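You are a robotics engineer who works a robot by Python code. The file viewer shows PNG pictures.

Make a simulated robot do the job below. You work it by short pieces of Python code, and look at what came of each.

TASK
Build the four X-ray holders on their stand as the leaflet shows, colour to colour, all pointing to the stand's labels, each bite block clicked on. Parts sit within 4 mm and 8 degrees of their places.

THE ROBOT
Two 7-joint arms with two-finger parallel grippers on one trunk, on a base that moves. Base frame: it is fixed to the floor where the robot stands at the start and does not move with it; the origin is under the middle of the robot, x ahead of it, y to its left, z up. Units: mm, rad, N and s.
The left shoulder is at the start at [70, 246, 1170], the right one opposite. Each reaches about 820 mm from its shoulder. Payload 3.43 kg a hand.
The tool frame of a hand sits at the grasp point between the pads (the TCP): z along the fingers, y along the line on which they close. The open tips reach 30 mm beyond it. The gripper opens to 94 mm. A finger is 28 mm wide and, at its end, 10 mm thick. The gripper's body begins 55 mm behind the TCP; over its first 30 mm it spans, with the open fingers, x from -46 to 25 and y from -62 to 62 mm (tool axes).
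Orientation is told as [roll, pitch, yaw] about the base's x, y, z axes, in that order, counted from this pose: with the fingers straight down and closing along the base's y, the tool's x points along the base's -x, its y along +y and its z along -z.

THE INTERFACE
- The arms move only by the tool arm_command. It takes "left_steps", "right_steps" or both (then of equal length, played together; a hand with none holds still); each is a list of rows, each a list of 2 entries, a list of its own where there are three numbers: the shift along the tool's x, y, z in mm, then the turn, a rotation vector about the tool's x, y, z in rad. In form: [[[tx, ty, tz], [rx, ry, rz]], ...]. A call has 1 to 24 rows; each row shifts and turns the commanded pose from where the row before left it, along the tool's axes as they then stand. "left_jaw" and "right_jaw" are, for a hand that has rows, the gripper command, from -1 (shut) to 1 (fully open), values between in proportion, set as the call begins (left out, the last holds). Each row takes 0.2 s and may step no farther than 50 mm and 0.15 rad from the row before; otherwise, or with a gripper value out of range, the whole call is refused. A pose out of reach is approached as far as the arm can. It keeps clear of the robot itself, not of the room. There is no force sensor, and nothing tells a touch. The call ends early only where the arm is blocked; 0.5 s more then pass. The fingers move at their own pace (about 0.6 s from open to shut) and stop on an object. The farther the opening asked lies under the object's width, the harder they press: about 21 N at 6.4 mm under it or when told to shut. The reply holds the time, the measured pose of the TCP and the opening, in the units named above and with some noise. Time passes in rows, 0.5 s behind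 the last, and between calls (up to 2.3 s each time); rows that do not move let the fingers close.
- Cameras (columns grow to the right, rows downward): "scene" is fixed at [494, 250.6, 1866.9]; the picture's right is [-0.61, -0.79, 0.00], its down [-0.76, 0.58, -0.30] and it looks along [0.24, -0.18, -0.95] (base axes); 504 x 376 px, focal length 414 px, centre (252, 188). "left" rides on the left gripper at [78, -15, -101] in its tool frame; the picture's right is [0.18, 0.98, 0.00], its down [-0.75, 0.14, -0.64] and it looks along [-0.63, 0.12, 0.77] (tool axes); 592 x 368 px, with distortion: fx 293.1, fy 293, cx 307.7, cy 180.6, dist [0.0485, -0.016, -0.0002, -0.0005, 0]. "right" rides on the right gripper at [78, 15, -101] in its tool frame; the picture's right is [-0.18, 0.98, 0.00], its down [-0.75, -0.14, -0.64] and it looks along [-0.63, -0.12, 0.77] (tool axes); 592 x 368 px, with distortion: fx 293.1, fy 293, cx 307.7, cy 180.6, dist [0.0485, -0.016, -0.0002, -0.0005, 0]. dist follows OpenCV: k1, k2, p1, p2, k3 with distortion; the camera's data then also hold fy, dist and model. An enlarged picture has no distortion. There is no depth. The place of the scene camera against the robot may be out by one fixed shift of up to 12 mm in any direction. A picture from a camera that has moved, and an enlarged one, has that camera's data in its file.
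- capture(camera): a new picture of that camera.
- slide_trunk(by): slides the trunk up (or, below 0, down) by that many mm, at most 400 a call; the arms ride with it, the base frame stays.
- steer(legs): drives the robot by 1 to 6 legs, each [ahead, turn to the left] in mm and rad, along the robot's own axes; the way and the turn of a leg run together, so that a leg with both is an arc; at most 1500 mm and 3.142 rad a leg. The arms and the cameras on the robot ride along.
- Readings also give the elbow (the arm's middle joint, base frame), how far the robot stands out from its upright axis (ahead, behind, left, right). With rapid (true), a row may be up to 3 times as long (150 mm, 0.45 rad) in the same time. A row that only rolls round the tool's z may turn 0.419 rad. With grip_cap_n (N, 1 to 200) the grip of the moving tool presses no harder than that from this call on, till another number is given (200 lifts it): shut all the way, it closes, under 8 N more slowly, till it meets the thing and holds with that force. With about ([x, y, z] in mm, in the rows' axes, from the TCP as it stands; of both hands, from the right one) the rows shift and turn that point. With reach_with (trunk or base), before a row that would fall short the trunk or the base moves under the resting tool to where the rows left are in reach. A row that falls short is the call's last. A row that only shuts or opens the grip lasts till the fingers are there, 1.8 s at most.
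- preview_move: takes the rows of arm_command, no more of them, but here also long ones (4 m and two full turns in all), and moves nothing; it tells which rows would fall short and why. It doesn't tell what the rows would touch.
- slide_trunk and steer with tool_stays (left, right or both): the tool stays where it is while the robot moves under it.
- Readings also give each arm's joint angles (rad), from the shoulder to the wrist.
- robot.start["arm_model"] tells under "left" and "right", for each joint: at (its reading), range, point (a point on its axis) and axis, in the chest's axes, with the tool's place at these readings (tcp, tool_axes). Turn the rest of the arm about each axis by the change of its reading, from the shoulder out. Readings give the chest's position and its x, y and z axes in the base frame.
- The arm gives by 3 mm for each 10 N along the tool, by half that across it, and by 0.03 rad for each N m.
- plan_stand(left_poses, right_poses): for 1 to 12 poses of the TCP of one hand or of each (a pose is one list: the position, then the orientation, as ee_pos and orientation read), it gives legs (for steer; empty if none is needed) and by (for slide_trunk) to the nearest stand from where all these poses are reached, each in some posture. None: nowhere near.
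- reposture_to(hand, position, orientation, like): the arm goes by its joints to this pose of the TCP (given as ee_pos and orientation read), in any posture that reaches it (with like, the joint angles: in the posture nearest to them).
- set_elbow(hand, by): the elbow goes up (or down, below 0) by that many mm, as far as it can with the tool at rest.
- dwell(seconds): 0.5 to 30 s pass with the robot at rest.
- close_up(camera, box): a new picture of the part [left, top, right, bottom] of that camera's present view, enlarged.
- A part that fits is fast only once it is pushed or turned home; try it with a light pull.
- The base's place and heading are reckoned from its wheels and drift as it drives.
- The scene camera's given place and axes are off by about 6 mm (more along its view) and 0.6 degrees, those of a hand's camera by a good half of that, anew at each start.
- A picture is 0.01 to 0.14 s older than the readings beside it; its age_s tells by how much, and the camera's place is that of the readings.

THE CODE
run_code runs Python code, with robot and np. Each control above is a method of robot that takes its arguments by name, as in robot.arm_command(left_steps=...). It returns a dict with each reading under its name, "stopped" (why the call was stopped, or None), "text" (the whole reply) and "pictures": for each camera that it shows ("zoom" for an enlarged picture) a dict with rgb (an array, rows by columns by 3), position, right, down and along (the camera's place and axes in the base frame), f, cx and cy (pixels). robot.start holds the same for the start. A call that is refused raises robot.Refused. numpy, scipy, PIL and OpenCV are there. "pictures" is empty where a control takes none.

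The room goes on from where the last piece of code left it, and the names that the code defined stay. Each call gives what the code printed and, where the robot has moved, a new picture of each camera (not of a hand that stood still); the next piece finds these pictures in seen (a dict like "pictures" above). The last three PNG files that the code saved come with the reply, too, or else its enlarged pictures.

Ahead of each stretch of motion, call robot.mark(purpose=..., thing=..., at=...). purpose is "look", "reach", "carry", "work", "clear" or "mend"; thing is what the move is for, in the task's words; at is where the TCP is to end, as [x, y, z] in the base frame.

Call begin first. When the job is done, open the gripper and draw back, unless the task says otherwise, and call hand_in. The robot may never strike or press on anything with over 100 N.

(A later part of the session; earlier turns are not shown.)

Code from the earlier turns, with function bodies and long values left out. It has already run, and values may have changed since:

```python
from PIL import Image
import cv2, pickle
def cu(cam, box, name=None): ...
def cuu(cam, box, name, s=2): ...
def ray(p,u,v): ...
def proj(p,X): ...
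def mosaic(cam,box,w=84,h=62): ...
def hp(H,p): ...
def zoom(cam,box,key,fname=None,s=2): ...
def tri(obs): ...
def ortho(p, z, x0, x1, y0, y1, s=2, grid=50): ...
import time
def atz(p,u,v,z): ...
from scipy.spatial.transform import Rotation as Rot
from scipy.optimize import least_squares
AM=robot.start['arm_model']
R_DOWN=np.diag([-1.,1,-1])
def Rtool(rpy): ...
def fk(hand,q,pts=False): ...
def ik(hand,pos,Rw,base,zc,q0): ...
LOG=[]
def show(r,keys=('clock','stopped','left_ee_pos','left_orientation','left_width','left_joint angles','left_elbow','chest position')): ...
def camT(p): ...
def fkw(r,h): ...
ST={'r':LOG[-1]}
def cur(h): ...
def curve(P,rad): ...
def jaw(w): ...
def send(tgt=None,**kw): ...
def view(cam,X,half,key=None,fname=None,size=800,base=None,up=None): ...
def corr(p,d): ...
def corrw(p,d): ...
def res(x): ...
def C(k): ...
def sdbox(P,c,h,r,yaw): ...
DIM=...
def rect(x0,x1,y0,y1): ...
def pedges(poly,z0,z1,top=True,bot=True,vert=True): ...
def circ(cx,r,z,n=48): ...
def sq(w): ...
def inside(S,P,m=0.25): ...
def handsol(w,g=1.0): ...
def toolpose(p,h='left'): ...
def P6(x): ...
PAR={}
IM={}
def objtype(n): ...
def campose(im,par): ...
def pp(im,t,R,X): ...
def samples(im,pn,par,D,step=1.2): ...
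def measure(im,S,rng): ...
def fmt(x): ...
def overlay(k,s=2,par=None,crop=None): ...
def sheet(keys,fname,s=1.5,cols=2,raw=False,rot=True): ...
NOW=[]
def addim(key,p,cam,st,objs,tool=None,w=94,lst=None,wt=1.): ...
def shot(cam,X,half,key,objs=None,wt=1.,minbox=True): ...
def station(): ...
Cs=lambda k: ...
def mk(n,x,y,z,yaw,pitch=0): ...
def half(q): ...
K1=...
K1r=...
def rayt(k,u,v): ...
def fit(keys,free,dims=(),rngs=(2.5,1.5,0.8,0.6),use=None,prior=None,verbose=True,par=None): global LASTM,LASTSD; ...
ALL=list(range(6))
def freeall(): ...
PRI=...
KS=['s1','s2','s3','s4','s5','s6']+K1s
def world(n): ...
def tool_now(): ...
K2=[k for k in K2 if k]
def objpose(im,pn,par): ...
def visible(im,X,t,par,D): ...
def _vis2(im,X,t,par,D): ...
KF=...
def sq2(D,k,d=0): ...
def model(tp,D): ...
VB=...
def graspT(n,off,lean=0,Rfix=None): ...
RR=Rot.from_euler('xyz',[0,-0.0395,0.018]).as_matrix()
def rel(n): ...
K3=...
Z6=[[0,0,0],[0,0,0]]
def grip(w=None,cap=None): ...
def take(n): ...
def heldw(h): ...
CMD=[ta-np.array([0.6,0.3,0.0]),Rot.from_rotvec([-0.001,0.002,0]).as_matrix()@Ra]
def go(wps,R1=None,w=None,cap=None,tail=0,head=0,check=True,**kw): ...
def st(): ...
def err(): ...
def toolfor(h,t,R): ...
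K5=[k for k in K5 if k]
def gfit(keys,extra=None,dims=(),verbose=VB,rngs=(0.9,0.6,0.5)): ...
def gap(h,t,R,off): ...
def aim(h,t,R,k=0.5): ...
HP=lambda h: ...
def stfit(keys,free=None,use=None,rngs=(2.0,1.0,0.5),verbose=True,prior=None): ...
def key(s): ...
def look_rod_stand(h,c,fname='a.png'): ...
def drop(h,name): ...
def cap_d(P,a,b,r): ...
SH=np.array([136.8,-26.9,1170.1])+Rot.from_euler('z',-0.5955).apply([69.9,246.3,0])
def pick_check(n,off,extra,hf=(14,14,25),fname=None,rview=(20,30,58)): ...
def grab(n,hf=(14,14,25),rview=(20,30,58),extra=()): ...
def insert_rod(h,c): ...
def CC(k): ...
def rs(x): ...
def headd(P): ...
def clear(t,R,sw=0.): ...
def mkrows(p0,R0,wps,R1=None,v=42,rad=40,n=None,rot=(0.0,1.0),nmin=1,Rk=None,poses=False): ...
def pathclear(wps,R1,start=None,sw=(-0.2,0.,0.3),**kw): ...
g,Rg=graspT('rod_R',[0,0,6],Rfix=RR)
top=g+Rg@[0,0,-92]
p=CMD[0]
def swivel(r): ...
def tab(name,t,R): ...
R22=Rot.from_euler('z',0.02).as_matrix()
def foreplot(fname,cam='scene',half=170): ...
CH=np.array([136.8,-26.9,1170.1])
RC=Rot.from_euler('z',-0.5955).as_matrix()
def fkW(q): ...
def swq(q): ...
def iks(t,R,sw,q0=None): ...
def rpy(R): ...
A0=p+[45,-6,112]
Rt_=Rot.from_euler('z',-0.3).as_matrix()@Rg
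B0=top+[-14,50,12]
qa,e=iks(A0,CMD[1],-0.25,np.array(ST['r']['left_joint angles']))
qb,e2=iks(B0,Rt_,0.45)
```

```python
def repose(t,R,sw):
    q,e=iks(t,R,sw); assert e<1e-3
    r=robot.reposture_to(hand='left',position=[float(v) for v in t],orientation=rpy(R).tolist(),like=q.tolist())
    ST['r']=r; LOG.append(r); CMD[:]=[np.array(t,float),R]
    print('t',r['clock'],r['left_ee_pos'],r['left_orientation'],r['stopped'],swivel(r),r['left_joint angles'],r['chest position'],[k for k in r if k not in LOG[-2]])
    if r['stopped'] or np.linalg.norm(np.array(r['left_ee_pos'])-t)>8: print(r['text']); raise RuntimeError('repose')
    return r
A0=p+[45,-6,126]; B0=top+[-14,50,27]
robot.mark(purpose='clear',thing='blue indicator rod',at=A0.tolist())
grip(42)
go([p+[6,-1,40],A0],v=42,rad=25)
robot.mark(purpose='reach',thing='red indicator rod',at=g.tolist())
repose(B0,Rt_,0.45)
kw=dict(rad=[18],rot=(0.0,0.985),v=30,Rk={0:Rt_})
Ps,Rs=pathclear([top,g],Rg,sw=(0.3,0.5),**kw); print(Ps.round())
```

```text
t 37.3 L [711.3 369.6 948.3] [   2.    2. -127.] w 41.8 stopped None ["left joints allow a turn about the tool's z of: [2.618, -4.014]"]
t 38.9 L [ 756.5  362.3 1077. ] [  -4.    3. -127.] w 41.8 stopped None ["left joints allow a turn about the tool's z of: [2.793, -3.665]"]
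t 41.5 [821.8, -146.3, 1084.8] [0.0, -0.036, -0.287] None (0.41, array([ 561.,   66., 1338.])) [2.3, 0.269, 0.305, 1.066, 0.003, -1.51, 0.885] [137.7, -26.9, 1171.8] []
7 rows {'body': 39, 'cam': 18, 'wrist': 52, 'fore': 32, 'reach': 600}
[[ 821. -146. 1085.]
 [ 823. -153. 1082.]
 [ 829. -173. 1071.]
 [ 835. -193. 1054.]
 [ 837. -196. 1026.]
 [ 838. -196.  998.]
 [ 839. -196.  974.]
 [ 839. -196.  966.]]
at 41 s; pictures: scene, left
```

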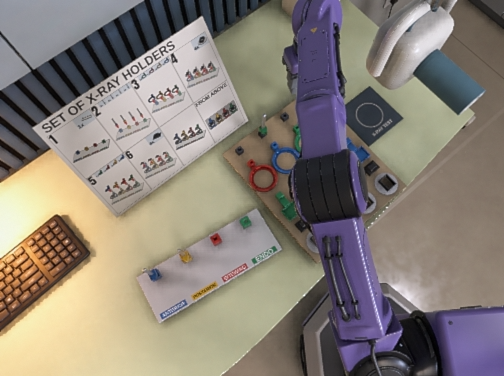

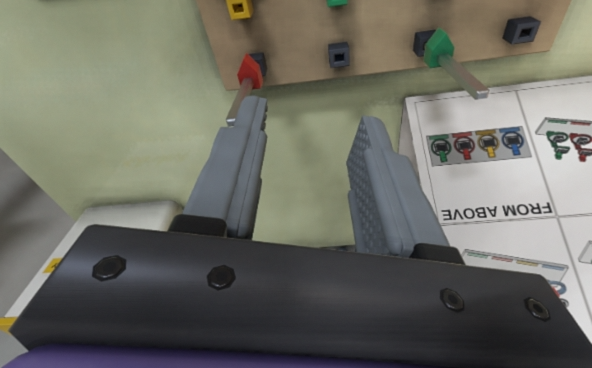

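```python
st()
K14=[shot('left',world('rod_R')[0]+[0,0,20],[14,14,50],key('a')),shot('left',world('rod_G')[0]+[0,0,20],[14,14,50],key('b')),shot('left',world('ring_Y')[0]+[0,0,10],[16,16,12],key('c')),shot('left',world('tsock_B')[0]+[0,0,10],[16,16,12],key('d')),
     shot('right',world('rod_Ys')[0]+[0,30,25],[20,40,62],key('r'),wt=.6),shot('scene',world('rod_Bs')[0]+[0,0,20],[20,20,50],key('sB'),wt=.5),shot('scene',world('rod_Ys')[0]+[0,0,20],[20,20,50],key('sY'),wt=.5)]
K14=[k for k in K14 if k]
stfit(K14[:4],verbose=False); err()
for k in list(PRI):
    if k.startswith('st_L'): PRI[k]=(np.zeros(6),[.7,.7,.6,.0012,.0012,.0012])
GK=KS+K1+K1r+K2+KF+K3+K5+[k for k in IM if k[:2] in('7a','7b','7c','7r','8a','8b','8r') or k[:2] in('10','12')]+K14
VB2=VB+['rod_Ys','rod_Bs','ring_Y']+['st_L%d'%i for i in(1,2,3,5,7,8,10,12,14)]
t0=time.time(); gfit(GK,verbose=VB2,rngs=(1.8,1.2,0.7,0.5)); print(time.time()-t0)
```

```text
station 14 tool by cam [ 822.7  -146.05 1086.4 ] [   0.3  -38.2 -284.8] right cam [ 270.4 -434.2 1048. ] [718.3 644.7 261.7]
actual-cmd [ 0.44  0.43  0.31  1.76  3.01 -2.99]
n 33958 med|r| 0.085
rod_G [836.78, -46.09, 931.5, 0.05, -40.8, 14.87] sd [0.32, 0.26, 0.0, 1.2, 1.59, 4.59]
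rod_B [838.35, -120.92, 931.5, 0.24, -39.1, 16.28] sd [0.37, 0.28, 0.0, 1.77, 2.45, 5.99]
ssock_G [681.7, 129.77, 919.0, 0.0, 0.0, -140.51] sd [0.27, 0.28, 0.0, 0.0, 0.0, 6.07]
ssock_R [692.07, 210.0, 919.0, 0.0, 0.0, -132.3] sd [0.27, 0.26, 0.0, 0.0, 0.0, 3.15]
ring_Y [794.11, -196.82, 902.0, 0.0, 0.0, 21.27] sd [0.43, 0.29, 0.0, 0.0, 0.0, 3.48]
rod_Y [835.17, 28.74, 931.5, 0.22, -39.46, 22.45] sd [0.29, 0.26, 0.0, 2.15, 3.18, 5.59]
rod_R [840.01, -195.72, 931.5, 0.02, -38.72, 21.98] sd [0.43, 0.29, 0.0, 1.84, 2.82, 6.71]
ssock_B [712.82, 370.43, 919.0, 0.0, 0.0, -139.92] sd [0.36, 0.28, 0.0, 0.0, 0.0, 3.39]
ssock_Y [702.47, 290.23, 919.0, 0.0, 0.0, -129.6] sd [0.31, 0.27, 0.0, 0.0, 0.0, 3.06]
rod_Bs [712.76, 370.35, 917.82, 1.21, -1.89, -129.47] sd [0.41, 0.32, 0.31, 5.51, 5.62, 15.44]
rod_Ys [702.38, 290.3, 917.65, 1.74, -8.4, -126.83] sd [0.31, 0.28, 0.25, 2.63, 2.5, 8.09]
grp_stand [0.0, 0.0, -3.45, 0.0, 0.0, 0.0] sd [0.0, 0.0, 0.24, 0.0, 0.0, 0.0]
grp_rod [0.0, 0.0, -0.91, 0.0, 0.0, 0.0] sd [0.0, 0.0, 0.23, 0.0, 0.0, 0.0]
grp_tray [0.0, 0.0, -1.35, 0.0, 0.0, 0.0] sd [0.0, 0.0, 0.23, 0.0, 0.0, 0.0]
cam_scene [3.0, 6.52, -8.21, 9.73, -4.97, 12.1] sd [1.24, 1.3, 0.48, 1.25, 1.22, 0.99]
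cam_right [0.24, 3.4, 3.55, -1.45, -0.05, -3.27] sd [0.85, 0.38, 0.46, 0.47, 1.07, 0.57]
cam_left [-1.78, 0.03, 10.79, -0.83, 6.77, 2.92] sd [0.14, 0.18, 0.09, 1.12, 0.92, 0.85]
st_L7 [0.12, 1.09, -0.02, 0.26, 0.31, 0.38] sd [0.33, 0.31, 0.24, 0.99, 1.11, 0.75]
st_L12 [-0.12, -0.74, 0.86, -0.31, -0.08, -0.11] sd [0.38, 0.31, 0.28, 0.98, 1.08, 0.83]
st_L14 [-0.97, 0.6, -0.53, 0.58, 0.95, 0.28] sd [0.4, 0.34, 0.28, 0.88, 0.95, 0.7]
st_L8 [-0.25, -1.04, 0.46, -0.4, 0.34, -0.62] sd [0.33, 0.31, 0.24, 0.99, 1.12, 0.76]
st_L10 [0.64, 1.01, -0.11, 0.21, -0.21, 0.29] sd [0.37, 0.3, 0.28, 1.02, 1.12, 1.01]
st_L3 [-0.46, -0.25, 0.02, -0.3, 0.23, -0.09] sd [0.3, 0.28, 0.27, 0.91, 1.06, 0.95]
st_L5 [1.18, -0.81, -0.73, 0.17, -0.24, -0.26] sd [0.34, 0.31, 0.24, 0.9, 1.09, 0.68]
st_L2 [0.06, -0.08, -0.15, 0.04, -0.1, -0.42] sd [0.29, 0.28, 0.25, 0.79, 0.98, 0.74]
st_L1 [-0.18, 0.22, 0.11, -0.17, -1.24, 1.04] sd [0.3, 0.29, 0.23, 0.67, 0.87, 0.55]
92.62088561058044
at 41 s; pictures: 291_zoom.png, 292_zoom.png, 293_zoom.png
```

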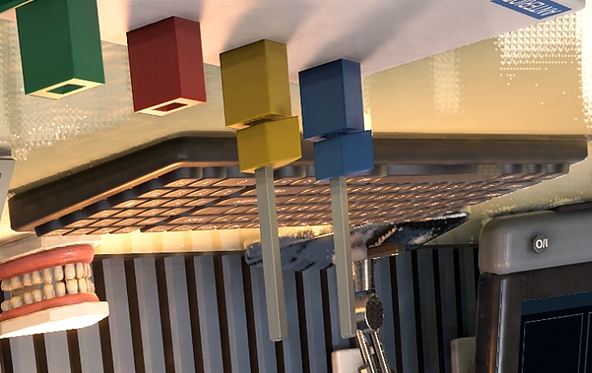

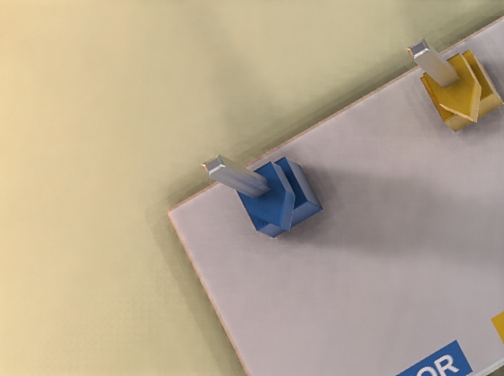

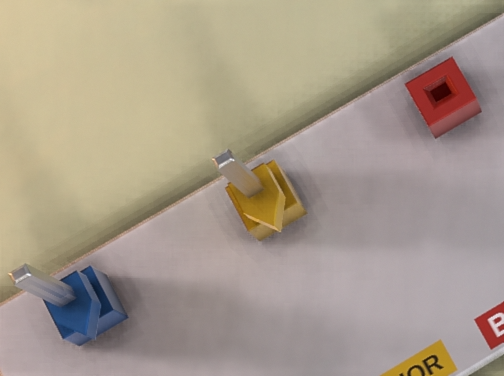

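```python
SYAW=-0.1286; RS=Rot.from_euler('z',SYAW).as_matrix()
for n in NOW:
    if n.startswith('ssock'): PAR[n][5]=SYAW
g,Rg=graspT('rod_R',[0,0,6],Rfix=RR); top=g+Rg@[0,0,-94]; mid=g+Rg@[0,0,-52]
kw=dict(rad=[15,5],rot=(0.0,0.95),v=24,Rk={0:Rt_,1:Rot.from_euler('z',-0.24).as_matrix()@Rg})
pathclear([top,mid,g],Rg,sw=(0.3,0.5),**kw)
go([top,mid,g],Rg,**kw); print(swivel(ST['r']))
d,K=pick_check('rod_R',[0,0,6],['tsock_B','ring_Y'],fname='a.png')
```

```text
9 rows {'body': 38, 'cam': 17, 'wrist': 52, 'fore': 32, 'reach': 600}
t 43.6 L [ 838.2 -193.9  965.6] [ -5. -39.  22.] w 41.8 stopped None ["left joints allow a turn about the tool's z of: [4.363, -2.094]"]
(0.27, array([ 579.,    5., 1255.]))
station 15 tool by cam [ 836.91 -194.18  966.62] [ -5.6 -40.7  22.8] right cam [ 270.3 -434.2 1048.2] [718.2 644.7 261.8]
actual-cmd [-0.26  1.87 -0.06 -5.64 -1.77  4.77]
part in hand frame [  0.16  -1.67 -35.96   5.66   2.44  -1.01]
at 44 s; pictures: scene, left, a.png
```

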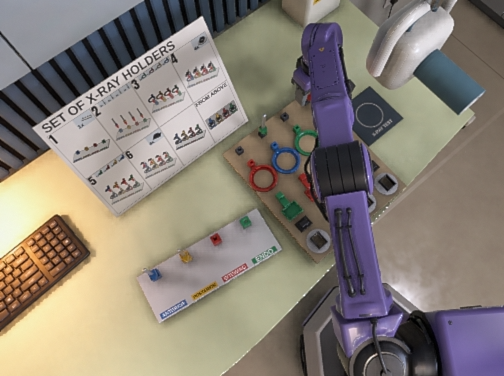

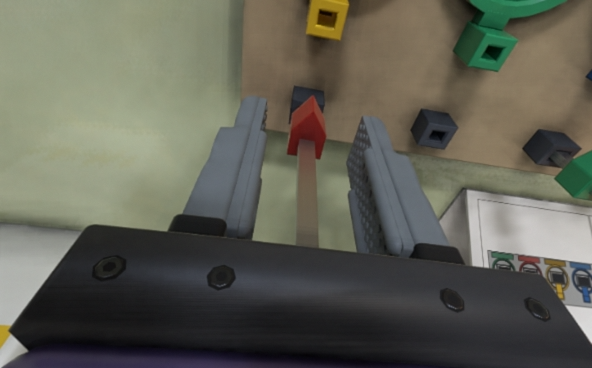

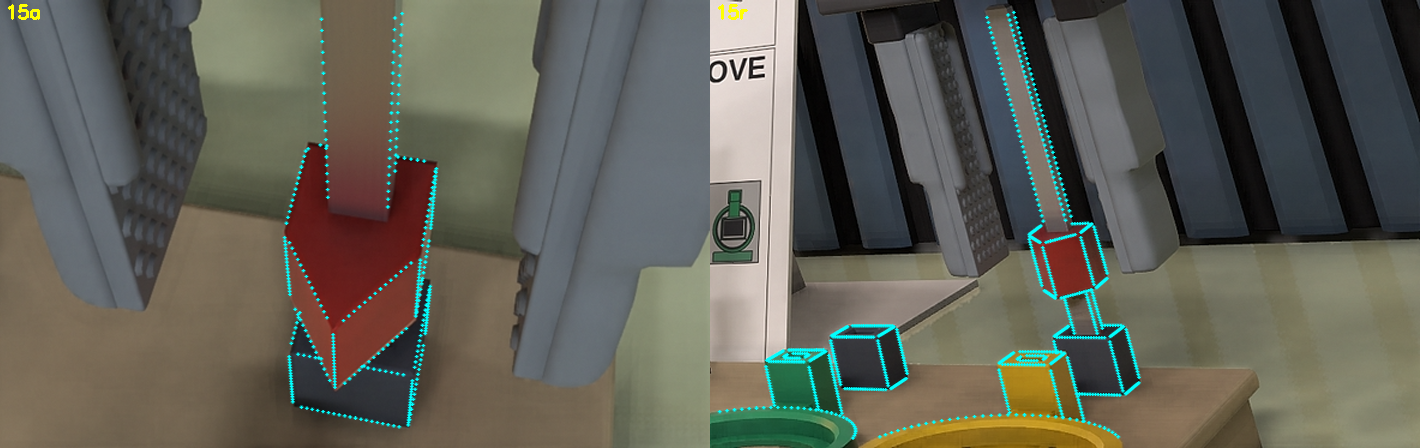

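```python
def grip(w=None,cap=None,shift=None):
    row=Z6
    if shift is not None:
        shift=np.array(shift,float); row=[(CMD[1].T@shift).tolist(),[0,0,0]]; CMD[0]=CMD[0]+shift
    a=dict(left_steps=[row] if shift is None else [row,Z6,Z6],left_jaw=-1. if w is None else jaw(w))
    if cap: a['grip_cap_n']=cap
    return send(None,**a)
def grab(n,hf=(14,14,25),rview=(20,30,58),extra=(),cap=None,sig=(1.5,.3,1.,.004,.015,.006)):
    d=rel(n); sh=(tool_now()[1]@R_DOWN)@[0,d[1]*0.8,0] if abs(d[1])>0.8 else None
    r=grip(shift=sh,cap=cap); st(); h=take(n); PAR[h][[0,2,4]]=d[[0,2,4]]; p=heldw(h)[0]
    K=[shot('left',p+[0,0,5],hf,key('a'))]+[shot('left',world(e)[0]+[0,0,8],[14,14,20],key('b'+e)) for e in extra]
    if rview: K.append(shot('right',p+[0,0,20],rview,key('r'),wt=.6))
    K=[k for k in K if k]; stfit(K,{h:ALL},prior={h:(PAR[h].copy(),sig)},verbose=[h]); err(); return h,K
robot.mark(purpose='carry',thing='red indicator rod',at=[692,210,953])
h,K=grab('rod_R',extra=['tsock_B','ring_Y'])
assert 13.5<ST['r']['left_width']<16.5
tp,Rp=toolfor(h,world('ssock_R')[0]+[0,0,30+7],RS); p=CMD[0]
wps=[p+CMD[1]@[0,0,-34],[822,-135,1006],[780,-70,1012],tp+[6,-25,22],tp]; kw=dict(rad=[13,30,40,16],rot=(0.08,0.9),v=40)
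pathclear(wps,Rp,sw=(0.2,0.3),**kw)
go(wps,Rp,**kw)
look_rod_stand(h,'R'); print(swivel(ST['r']))
```

```text
t 44.3 L [ 838.8 -195.7  966.7] [ -4. -38.  21.] w 15.4 stopped None ["left joints allow a turn about the tool's z of: [4.363, -2.094]"]
station 16 tool by cam [ 838.6  -195.66  966.79] [ -5.4 -40.4  21.6] right cam [ 270.3 -434.3 1048.1] [718.2 644.8 261.8]
n 916 med|r| 0.089
rod_R@ [-0.15, -0.04, -35.92, -2.26, -6.73, 0.13] sd [0.3, 0.13, 0.34, 3.5, 10.96, 5.48]
actual-cmd [ 0.24  2.4   0.39 -4.91 -1.18  3.32]
16 rows {'body': 54, 'cam': 26, 'wrist': 51, 'fore': 30, 'reach': 601}
t 48.2 L [692.4 209.9 988.5] [   4.    7. -126.] w 15.4 stopped None ["left joints allow a turn about the tool's z of: [2.967, -3.665]"]
station 17 tool by cam [692.23 211.32 988.72] [   2.4    6.5 -125.5] right cam [ 270.5 -434.  1048.2] [718.2 644.8 261.6]
n 1830 med|r| 0.11
rod_R@ [-0.01, -0.02, -36.04, -2.73, -10.36, 0.28] sd [0.14, 0.1, 0.23, 2.79, 6.44, 3.8]
st_L17 [0.85, -0.44, 0.34, -0.04, -0.49, 0.02] sd [0.19, 0.21, 0.14, 0.97, 1.05, 0.63]
st_R17 [0.17, -0.03, 0.07, -0.05, -0.36, -1.15] sd [0.27, 0.27, 0.25, 0.37, 0.6, 0.31]
actual-cmd [ 0.68  0.96  0.63  0.04 -0.71  3.25]
gap [ 0.84  1.05  7.51 -0.34 -4.33  3.39]
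(0.09, array([ 466.,  186., 1424.]))
at 48 s; pictures: scene, left, a.png
```

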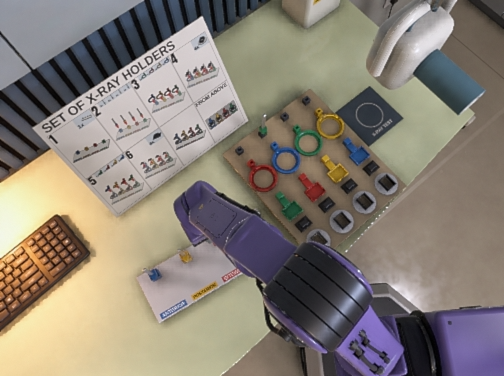

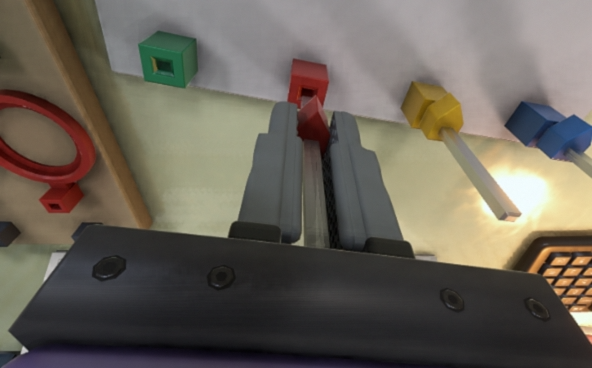

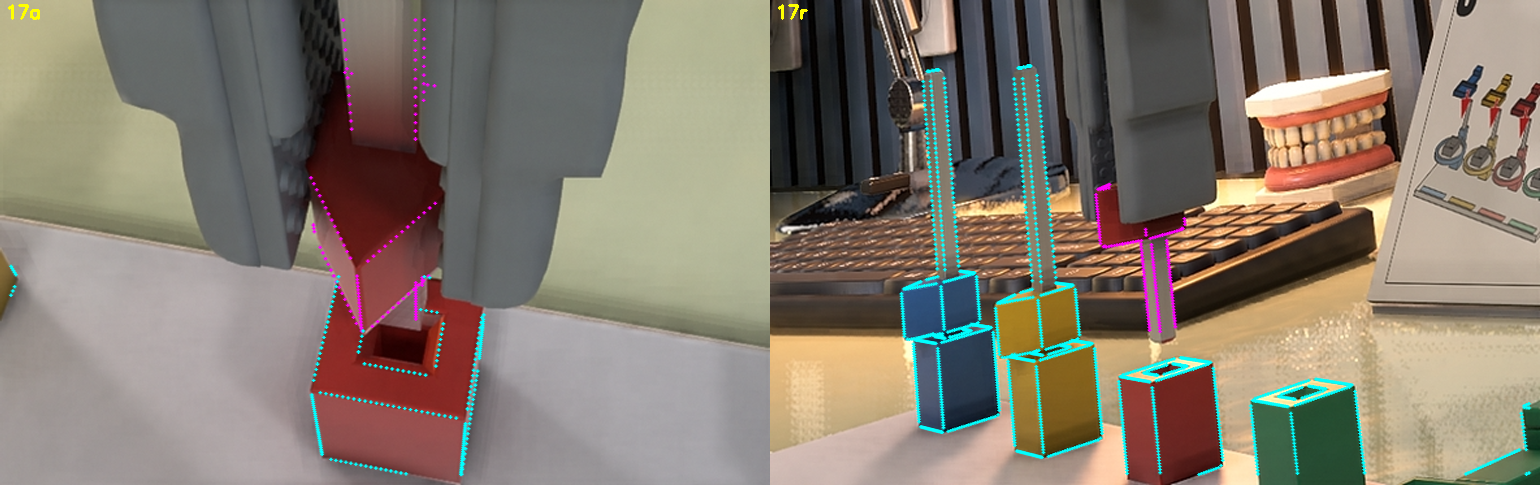

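```python
gp=insert_rod(h,'R'); assert abs(gp[2]+28)<0.7
drop(h,'rod_Rs'); PAR['rod_Rs'][3:5]=0
g,Rg=graspT('rod_G',[0,0,6],Rfix=RR); top=g+Rg@[0,0,-96]
robot.mark(purpose='clear',thing='red indicator rod',at=(CMD[0]+[35,0,60]).tolist())
grip(42); p=CMD[0]
robot.mark(purpose='reach',thing='green indicator rod',at=g.tolist())
go([p+[8,-1,25],p+[50,-7,85],top+[-14,45,6],top,g],Rg,rad=[12,40,22,20],rot=(0.1,0.8),v=36)
d,K=pick_check('rod_G',[0,0,6],['tsock_B','tsock_Y'])
assert np.abs(d[:3]-[0,0,-36]).max()<2.5
robot.mark(purpose='carry',thing='green indicator rod',at=[682,130,953])
h,K=grab('rod_G',extra=['tsock_B','tsock_Y'])
assert 13.5<ST['r']['left_width']<16.5
tp,Rp=toolfor(h,world('ssock_G')[0]+[0,0,30+7],RS); p=CMD[0]
go([p+CMD[1]@[0,0,-48],tp+[0,0,26],tp],Rp,rad=[26,20],rot=(0.1,0.9),v=38)
look_rod_stand(h,'G','b.png'); print(swivel(ST['r']))
```

```text
t 50.0 L [693.2 209.2 953.1] [   3.    8. -136.] w 15.3 stopped None ["left joints allow a turn about the tool's z of: [3.316, -3.84]"]
station 18 tool by cam [692.46 210.61 952.51] [   2.9    6.8 -135.2] right cam [ 268.7 -435.3 1049.3] [717.4 644.8 263.7]
n 1824 med|r| 0.105
rod_R@ [-0.07, -0.01, -35.94, -0.04, -10.57, -0.26] sd [0.19, 0.09, 0.28, 2.71, 8.43, 3.82]
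st_L18 [0.11, -0.72, 0.86, -0.81, -0.11, 0.79] sd [0.16, 0.2, 0.12, 0.98, 1.09, 0.67]
st_R18 [0.12, -0.07, -0.28, -0.78, 0.6, -1.43] sd [0.27, 0.26, 0.23, 0.33, 0.59, 0.3]
actual-cmd [ 0.63  0.62  4.05  1.66 -4.62 -3.36]
gap [  0.34   0.07 -28.12   2.12  -4.04  -6.06]
placed rod_Rs [ 692.28  209.98  917.43    2.12   -4.04 -134.66]
t 50.7 L [691.  209.7 949.3] [   4.   11. -132.] w 42.3 stopped None ["left joints allow a turn about the tool's z of: [3.316, -3.84]"]
t 54.5 L [834.8 -47.3 967.7] [ -4. -35.  19.] w 42.3 stopped None ["left joints allow a turn about the tool's z of: [4.363, -2.618]"]
station 19 tool by cam [835.36 -46.93 966.5 ] [ -4.4 -37.8  20.8] right cam [ 269.8 -434.2 1049.2] [717.5 645.5 261.8]
actual-cmd [ 0.38 -0.94  1.17 -3.99  1.27  1.96]
part in hand frame [ -0.36   1.09 -37.15   3.82  -2.62  -5.25]
t 55.5 L [835.9 -46.  966.1] [ -5. -38.  18.] w 15.1 stopped None ["left joints allow a turn about the tool's z of: [4.363, -2.618]"]
station 20 tool by cam [836.19 -45.75 968.05] [ -4.4 -40.9  19.3] right cam [ 269.7 -434.3 1049.1] [717.5 645.5 261.9]
n 1189 med|r| 0.097
rod_G@ [-0.27, 0.06, -36.93, 2.21, 5.05, -1.71] sd [0.25, 0.13, 0.25, 3.52, 10.3, 5.54]
actual-cmd [ 0.14 -1.08  0.91 -4.65 -1.01  1.21]
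t 58.2 L [682.9 132.4 990.1] [  -7.   -6. -127.] w 15.0 stopped None ["left joints allow a turn about the tool's z of: [3.316, -3.491]"]
station 21 tool by cam [682.45 130.66 988.96] [  -6.9   -5.8 -125. ] right cam [ 269.6 -434.1 1049.3] [717.5 645.5 262. ]
n 1841 med|r| 0.249
rod_G@ [-0.29, 0.04, -36.8, 2.47, 3.12, -1.99] sd [0.21, 0.09, 0.29, 2.74, 8.45, 3.81]
st_L21 [0.3, 0.11, -0.14, -0.04, 0.01, -0.38] sd [0.19, 0.18, 0.19, 0.89, 1.03, 0.63]
st_R21 [0.01, 0.01, -0.04, -0.31, -0.01, -0.17] sd [0.28, 0.28, 0.25, 0.42, 0.62, 0.35]
actual-cmd [ 0.96  0.95 -0.67 -4.82 -0.12  1.48]
gap [ 0.92  0.73  6.46 -4.5  -2.67  1.21]
(-0.03, array([ 461.,  129., 1431.]))
at 58 s; pictures: scene, left, a.png, b.png
```

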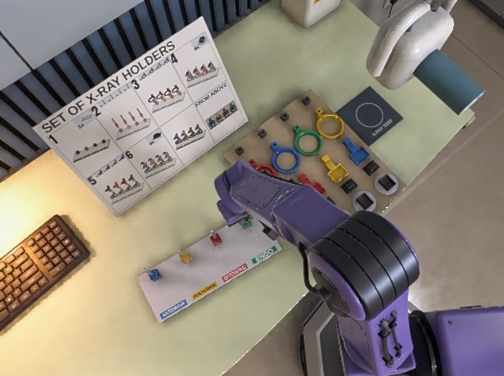

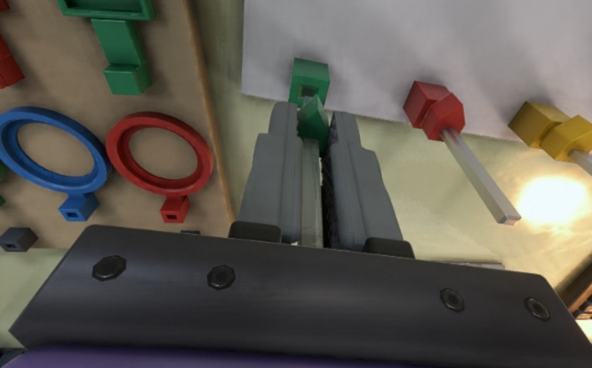

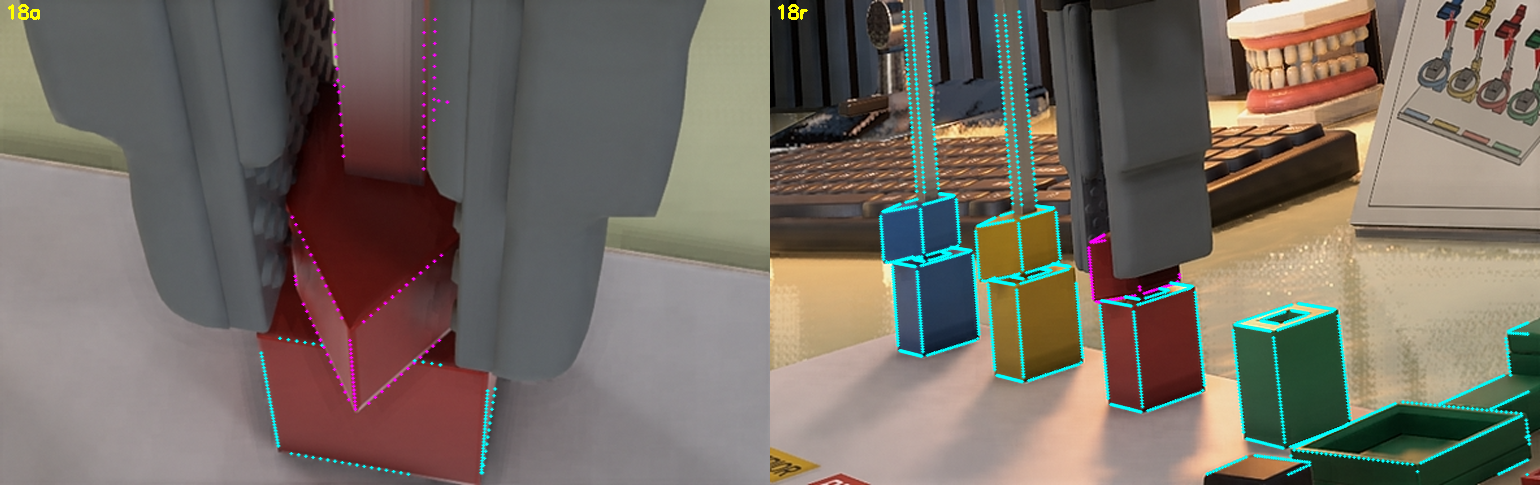

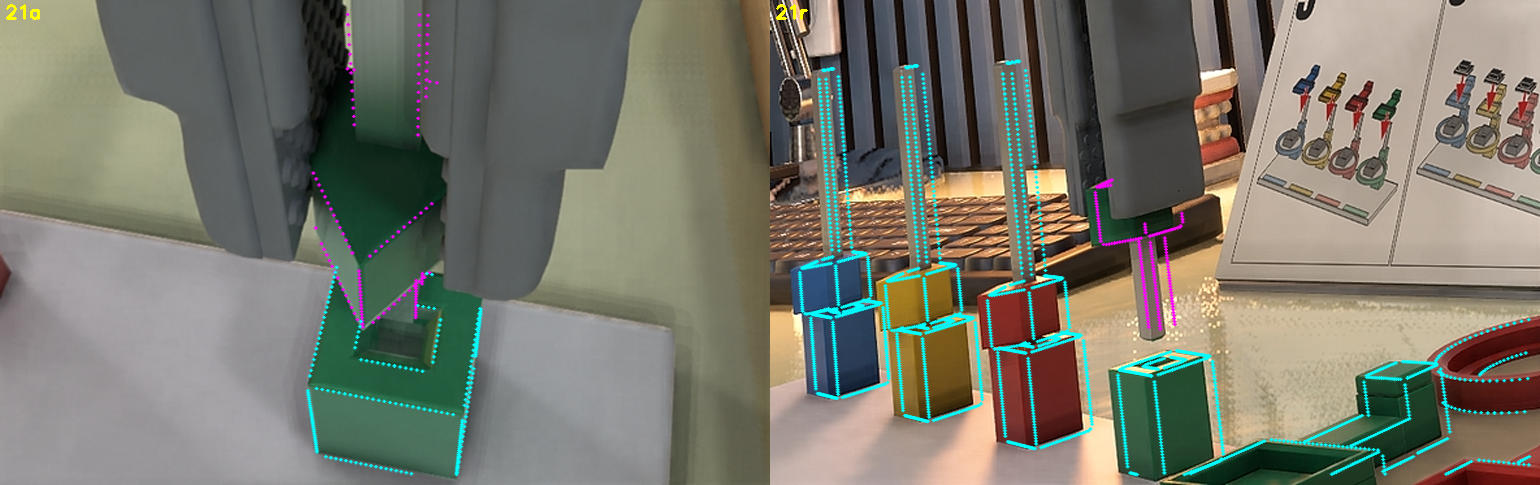

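```python
_stfit=stfit
def stfit(keys,free=None,use=None,rngs=(2.0,1.0,0.5),verbose=True,prior=None):
    kr=[k for k in keys if k and IM[k]['cam']=='right']
    if kr:
        k='st_'+IM[kr[0]]['st']
        if k not in PRI or PRI[k][1][3]<0.002:
            PRI[k]=(np.zeros(6),[.7,.7,.7,.003,.003,.003]); best=None
            stat=[o for o in IM[kr[0]]['objs'] if not o.endswith('@')]
            for a in(-.006,-.003,0,.003,.006):
              for b in(-.003,0,.003):
                PAR[k]=np.r_[0,0,0,IM[kr[0]]['R'][:,0]*b+np.array([0,0,a])]; sc=[]
                if best is None: SS=[(im_,o,samples(IM[im_],o,PAR,DIM,3.)) for im_ in kr[:1] for o in stat]; SS=[s_ for s_ in SS if s_[2] is not None]
                for im_,o,S in SS:
                    im=IM[im_]; E=model(objtype(o),DIM)[0]; oo,R=objpose(im,o,PAR); t,Rc=campose(im,PAR)
                    S=dict(S); S['uv']=pp(im,t,Rc,(E[S['ei'],0]*(1-S['tt'][:,None])+E[S['ei'],1]*S['tt'][:,None])@R.T+oo)[0]
                    M=measure(im,S,1.6); sc.append(M['w'].sum())
                if best is None or sum(sc)>best[0]: best=(sum(sc),PAR[k].copy())
            PAR[k]=best[1]
            if SS: fit(kr,{k:ALL},prior=PRI,use=stat,rngs=(2.5,1.2),verbose=False)
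    _stfit(keys,free,use,rngs,verbose,prior)
K=[key('a'),key('bR'),key('bY'),key('r')]; K=[k for k in K if k in IM]
stfit(K,{h:ALL},prior=HP(h)); err(); gap(h,world('ssock_G')[0],RS,[0,0,-30])
KT=[shot('left',world('block_G')[0]+[-10,0,10],[25,20,10],key('bg')),shot('left',world('ring_R')[0]+[-30,0,10],[45,35,10],key('rr'))]
gp=insert_rod(h,'G')
```

```text
n 2379 med|r| 0.13
rod_G@ [-0.43, 0.02, -37.06, 3.34, 5.1, -2.13] sd [0.15, 0.09, 0.25, 2.71, 6.64, 3.8]
st_L21 [0.29, 0.09, -0.26, 0.25, -0.08, -0.44] sd [0.19, 0.17, 0.19, 0.88, 1.02, 0.62]
st_R21 [0.48, -0.45, -0.34, -0.83, -0.14, -3.0] sd [0.59, 0.4, 0.47, 0.38, 1.01, 0.53]
actual-cmd [ 0.96  0.96 -0.78 -4.52 -0.22  1.42]
gap [ 0.72  0.77  6.1  -3.33 -0.74  1.  ]
t 60.1 L [680.7 129.5 953.6] [   6.   -3. -127.] w 15.0 stopped None ["left joints allow a turn about the tool's z of: [3.665, -3.665]"]
station 22 tool by cam [680.5  131.32 954.61] [   6.7   -2.6 -125.7] right cam [ 269.8 -435.8 1048.6] [717.6 645.8 260.7]
n 2062 med|r| 0.141
rod_G@ [-0.3, 0.03, -37.05, 0.36, 4.31, -0.43] sd [0.21, 0.1, 0.25, 2.83, 8.7, 3.84]
st_R22 [-0.09, 0.82, 0.22, 1.25, -1.55, -1.51] sd [0.58, 0.44, 0.43, 0.41, 1.03, 0.54]
st_L22 [1.02, -1.57, -0.16, -1.36, -0.35, -1.24] sd [0.21, 0.18, 0.21, 0.93, 1.09, 0.74]
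actual-cmd [0.35 0.5  3.07 2.17 1.13 2.8 ]
gap [ -0.32   0.12 -28.14   5.72   1.21   1.3 ]
at 60 s; pictures: scene, left, a.png
```

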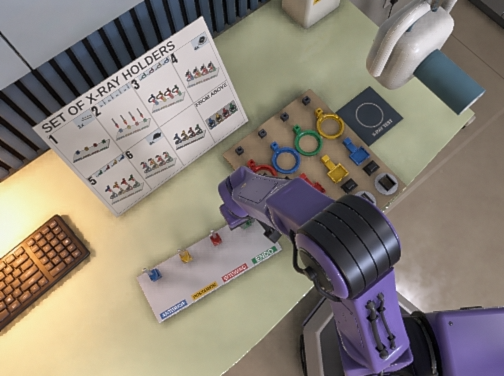

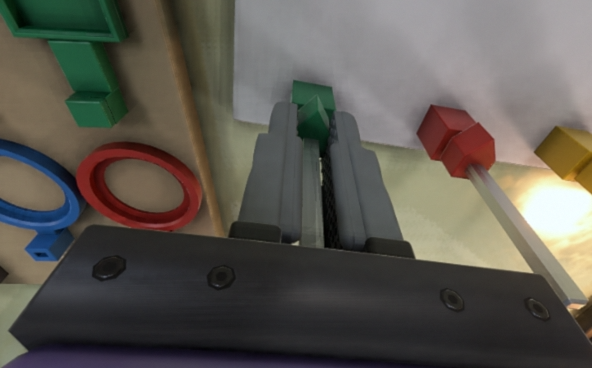

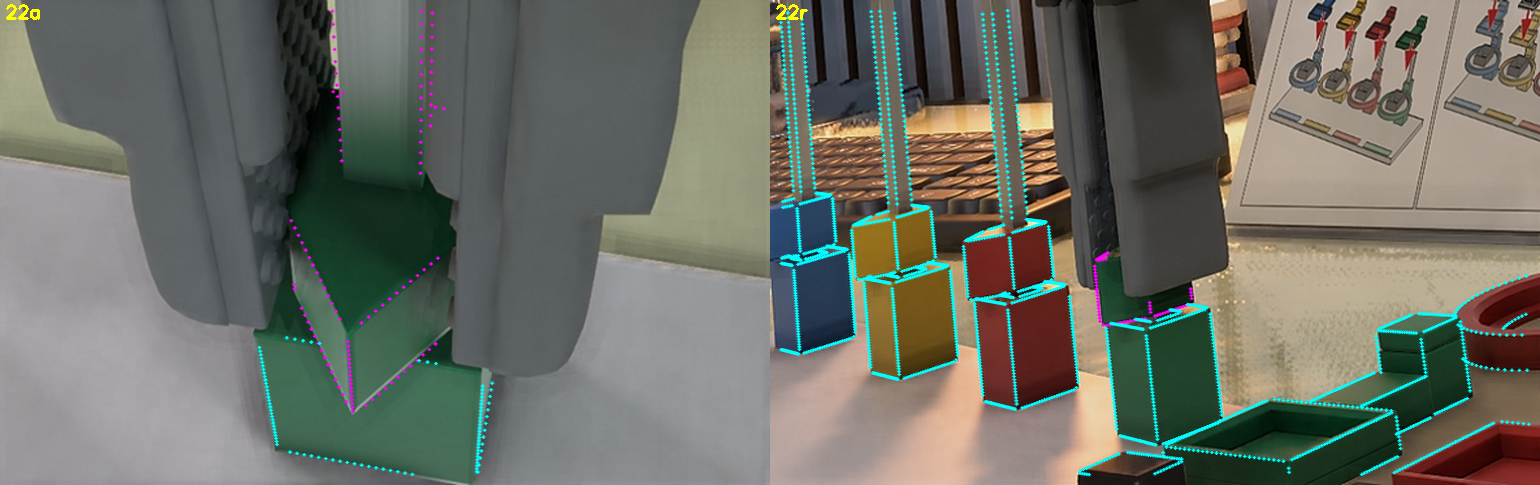

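```python
drop(h,'rod_Gs'); PAR['rod_Gs'][3:5]=0
RT=Rot.from_euler('z',0.0205).as_matrix(); DIM['hwy']=7.75
ROFF=[4,0,5]
g,Rg=graspT('ring_R',ROFF,Rfix=RT)
robot.mark(purpose='clear',thing='green indicator rod',at=(CMD[0]+[40,0,30]).tolist())
grip(42); p=CMD[0]
robot.mark(purpose='reach',thing='red aiming ring',at=g.tolist())
go([p+[4,-0.5,16],p+[52,-7,42],g+[0,0,48],g],Rg,rad=[10,24,26],rot=(0.15,0.8),v=34)
def pick_check(n,extra,hf=(14,14,25),fname=None,rview=(20,30,58),c=(0,0,5),free=False):
    st(); p=world(n)[0]
    K=[shot('left',p+c,hf,key('a'))]+[shot('left',world(e)[0]+[0,0,8],[14,14,20],key('b'+e)) for e in extra]
    if rview: K.append(shot('right',p+[0,0,20],rview,key('r'),wt=.6))
    K=[k for k in K if k]; stfit(K,{n:[0,1,5]} if free else None,prior={n:(PAR[n].copy(),[.4,.4,.1,.1,.1,.01])},verbose=False); err(); d=rel(n); print('part in hand frame',fmt(d))
    if fname: sheet([K[0],K[-1]],fname,s=1.2)
    return d,K
d,K=pick_check('ring_R',['ring_B','tsock_Y'],hf=(35,36,10),c=(-25,0,8),rview=(40,40,30),fname='a.png')
```

```text
placed rod_Gs [ 681.42  129.76  917.41    5.72    1.21 -127.3 ]
t 60.9 L [680.8 129.2 950.3] [   6.   -3. -127.] w 42.1 stopped None ["left joints allow a turn about the tool's z of: [3.665, -3.665]"]
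t 63.2 L [794.4  28.1 932.8] [ 4.  0. 23.] w 42.1 stopped None ["left joints allow a turn about the tool's z of: [4.363, -2.967]"]
station 23 tool by cam [795.89  29.   932.97] [ 4.7  1.3 23.2] right cam [ 271.4 -435.3 1048.5] [717.7 644.5 263.8]
actual-cmd [ 1.72  0.5  -2.57  4.48  1.45  3.1 ]
part in hand frame [ -5.69  -0.59 -32.43  -4.51  -1.35   0.25]
at 63 s; pictures: scene, left, a.png
```

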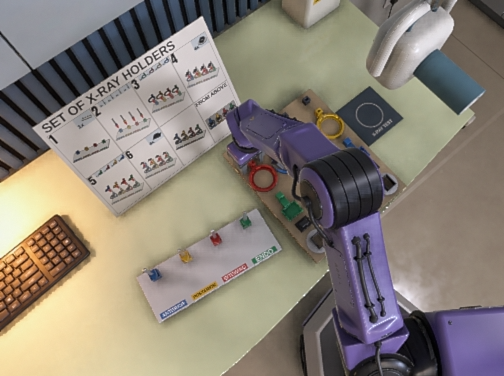

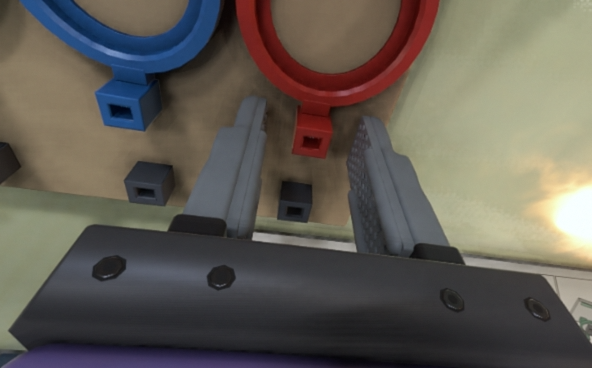

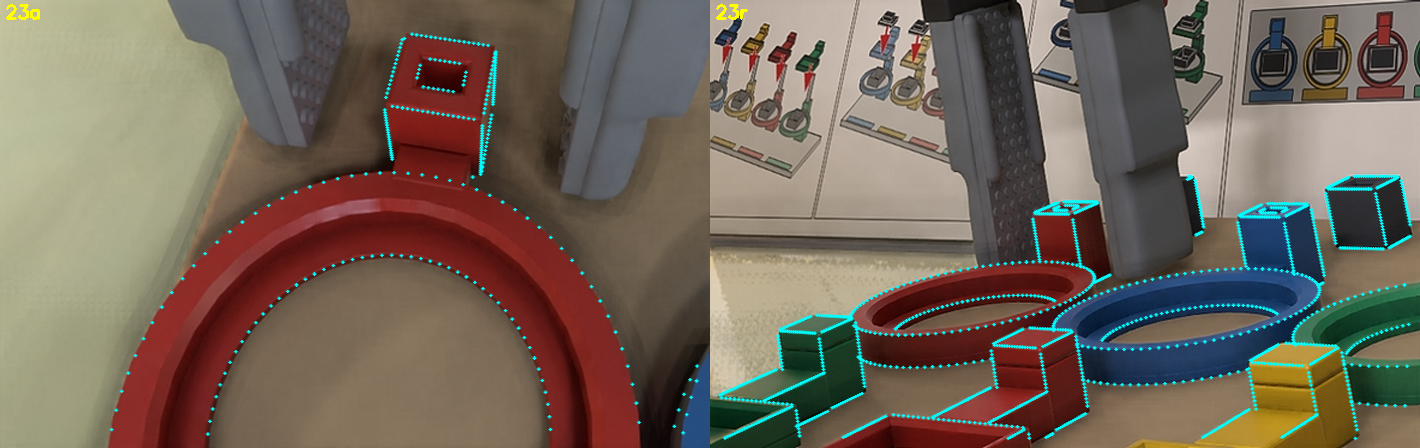

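```python
print([ (r_['chest position'],r_['trunk travel left (down, up)']) for r_ in LOG[-4:]])
def grab(n,hf=(14,14,25),rview=(20,30,58),extra=(),cap=None,sig=(1.5,.3,1.5,.004,.015,.006),want=None,c=(0,0,5)):
    d=rel(n); e=np.array([0,d[1],0.]) if want is None else d[:3]-np.array(want); e[np.abs(e)<[2.0,0.8,1.5]]=0
    sh=(tool_now()[1]@R_DOWN)@(e*0.8) if np.any(e) else None
    r=grip(shift=sh,cap=cap); st(); h=take(n); PAR[h][[0,2,4]]=d[[0,2,4]]-np.array([e[0],e[2],0])*0.7; p=heldw(h)[0]
    K=[shot('left',p+c,hf,key('a'))]+[shot('left',world(e_)[0]+[0,0,8],[14,14,20],key('b'+e_)) for e_ in extra]
    if rview: K.append(shot('right',p+[0,0,20],rview,key('r'),wt=.6))
    K=[k for k in K if k]; stfit(K,{h:ALL},prior={h:(PAR[h].copy(),sig)},verbose=[h]); err(); return h,K
def rodtop(c):
    t,R=world('rod_%ss'%c); return t+R@[0,0,DIM['rt']],R
def look_on_rod(h,c,fname='a.png',hf=(40,36,12),cc=(-25,0,0),hp=(.7,.2,.7,.004,.015,.005),rodfree=True):
    st(); o=[n for n in 'BYRG' if n!=c]; o.sort(key=lambda n:abs('BYRG'.index(n)-'BYRG'.index(c)))
    p=heldw(h)[0]; rn='rod_%ss'%c; r0=world(rn)[0]
    K=[shot('left',p+[-4,0,0],[16,14,22],key('a')),shot('left',p+cc,hf,key('a2')),shot('left',r0+[0,0,10],[16,16,30],key('a3'))]+[shot('left',world('rod_%ss'%n)[0]+[0,0,30],[14,14,58],key('b'+n)) for n in o[:2]]+[shot('right',np.r_[p[:2]+[-15,0],(p[2]+r0[2])/2+5],[35,30,max(50,(p[2]-r0[2])/2+25)],key('r'),wt=.6)]
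    K=[k for k in K if k]; fr={h:ALL}; pr={h:(PAR[h].copy(),hp)}
    if rodfree: fr[rn]=[2,3,4]; pr[rn]=(PAR[rn].copy(),[.2,.2,.3,.005,.005,.01])
    stfit(K,fr,prior=pr,verbose=[h,rn]); err(); g=gap(h,rodtop(c)[0],RS,[0,0,0])
    if fname: sheet([K[1],K[-1]],fname,s=1.3)
    return g
robot.mark(purpose='carry',thing='red aiming ring',at=[696,209.5,969])
RK=dict(hf=(35,36,10),c=(-25,0,8),rview=(40,40,30),want=[-4,0,-35.5])
h,K=grab('ring_R',extra=['ring_B','tsock_Y'],**RK)
assert 13<ST['r']['left_width']<16.5
def carry_to_rod(h,c,via=(),above=7,**kw):
    PAR[h][3]=0
    tp,Rp=toolfor(h,rodtop(c)[0]+[0,0,above],RS); p=CMD[0]
    wps=list(via)+[tp+[0,0,20],tp]; kw=dict(dict(rad=30,rot=(0.1,0.85),v=38),**kw)
    return wps,Rp,kw
p=CMD[0]; wps,Rp,kw=carry_to_rod(h,'R',[p+[0,0,70],[775,110,1064]],rad=[40,50,16])
go(wps,Rp,**kw)
look_on_rod(h,'R')
```

```text
[([136.8, -26.9, 1169.6], [-750.0, 90.0]), ([134.3, -25.7, 1170.6], [-750.0, 90.0]), ([135.5, -27.0, 1171.2], [-750.0, 90.0]), ([136.3, -27.4, 1169.6], [-750.0, 90.0])]
t 64.1 L [793.1  27.8 935. ] [ 3.  0. 23.] w 14.5 stopped None ["left joints allow a turn about the tool's z of: [4.363, -2.967]"]
station 24 tool by cam [793.02  28.12 934.65] [ 2.6  1.2 22.2] right cam [ 271.5 -435.1 1048.6] [717.6 644.7 263.6]
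n 1298 med|r| 0.091
ring_R@ [-4.58, -0.08, -34.4, -0.49, -4.22, 3.42] sd [0.19, 0.19, 0.36, 3.6, 5.13, 4.22]
actual-cmd [ 0.6  -0.08 -2.92  2.31  0.69  1.98]
t 66.9 L [ 697.9  209.8 1043.8] [   0.    5. -129.] w 14.5 stopped None ["left joints allow a turn about the tool's z of: [2.967, -3.665]"]
station 25 tool by cam [ 697.37  211.49 1042.89] [  -1.4    4.9 -130.8] right cam [ 271.2 -435.1 1048.6] [717.6 644.5 264. ]
n 3534 med|r| 0.117
ring_R@ [-5.02, -0.11, -33.65, -1.19, 1.82, 6.65] sd [0.09, 0.14, 0.21, 3.03, 3.67, 3.06]
rod_Rs [692.28, 209.98, 917.44, -1.23, -3.09, -134.66] sd [0.0, 0.0, 0.14, 2.66, 3.16, 0.0]
actual-cmd [ 1.39  0.99 -0.54 -2.85  0.19  2.8 ]
gap [ 1.08  0.91  7.19 -4.02  5.88  6.02]
at 67 s; pictures: scene, left, a.png
```

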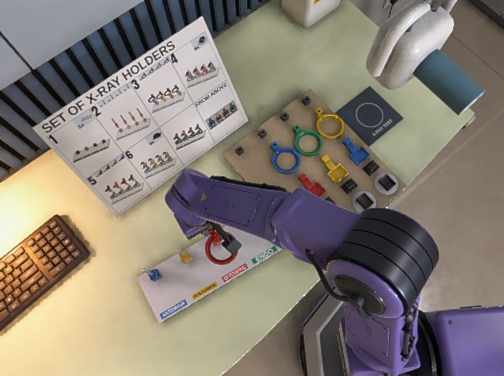

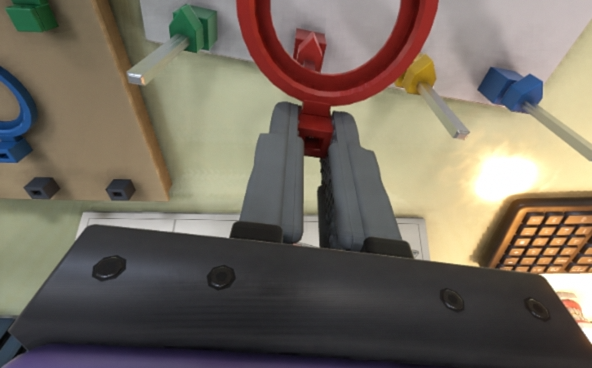

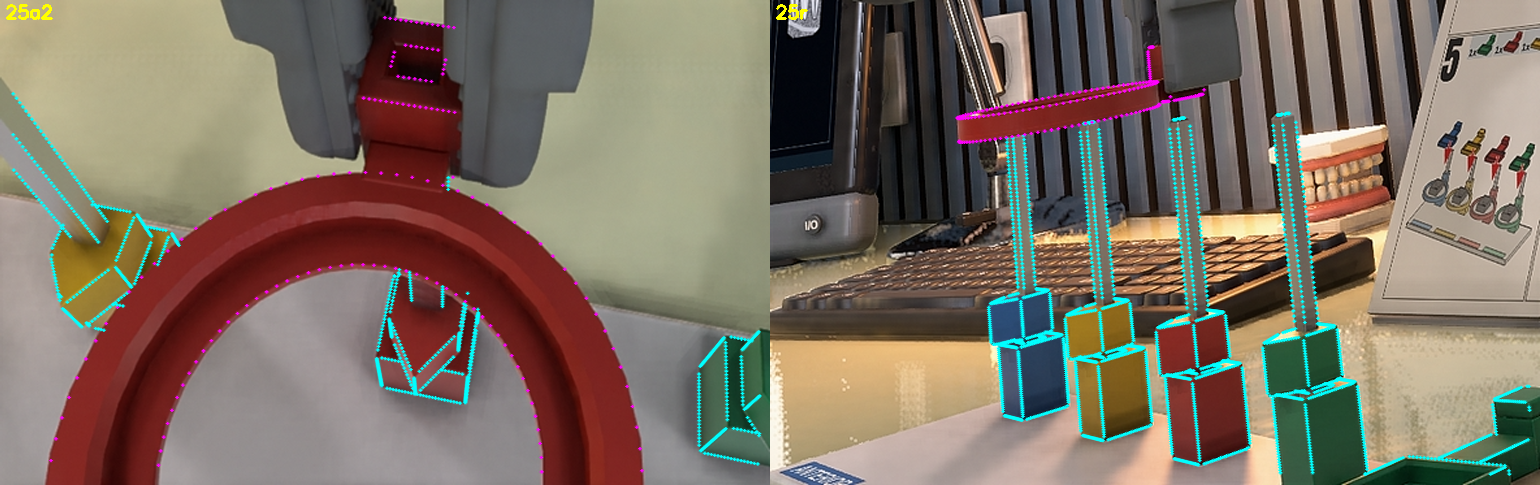

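```python
def thread(h,c,depth=7,k=0.75):
    t,R=rodtop(c); PAR[h][3]=0
    a,Ra=aim(h,t+[0,0,2.5],RS,k); b,_=aim(h,t+[0,0,-depth],RS,k)
    go([a,b],Ra,n=5,rad=1.5,rot=(0,0.35))
thread(h,'R'); look_on_rod(h,'R'); print(swivel(ST['r']))
```

```text
t 68.2 L [ 696.5  209.5 1028.3] [   7.    0. -137.] w 14.5 stopped None ["left joints allow a turn about the tool's z of: [2.967, -3.665]"]
station 26 tool by cam [ 696.94  209.38 1029.24] [   3.9    0.2 -138.1] right cam [ 271.5 -435.1 1048.5] [717.8 644.5 263.7]
n 3448 med|r| 0.114
ring_R@ [-5.09, -0.09, -33.46, -0.46, 0.02, 7.93] sd [0.09, 0.13, 0.2, 3.1, 3.61, 2.98]
rod_Rs [692.28, 209.98, 917.46, -0.79, -3.69, -134.66] sd [0.0, 0.0, 0.14, 3.92, 3.29, 0.0]
actual-cmd [ 1.11  0.27  0.89  1.65  0.74 -0.47]
gap [ 0.07 -0.25 -5.52  3.21 -0.72 -1.3 ]
(-0.24, array([ 459.,  102., 1431.]))
at 68 s; pictures: scene, left, a.png
```

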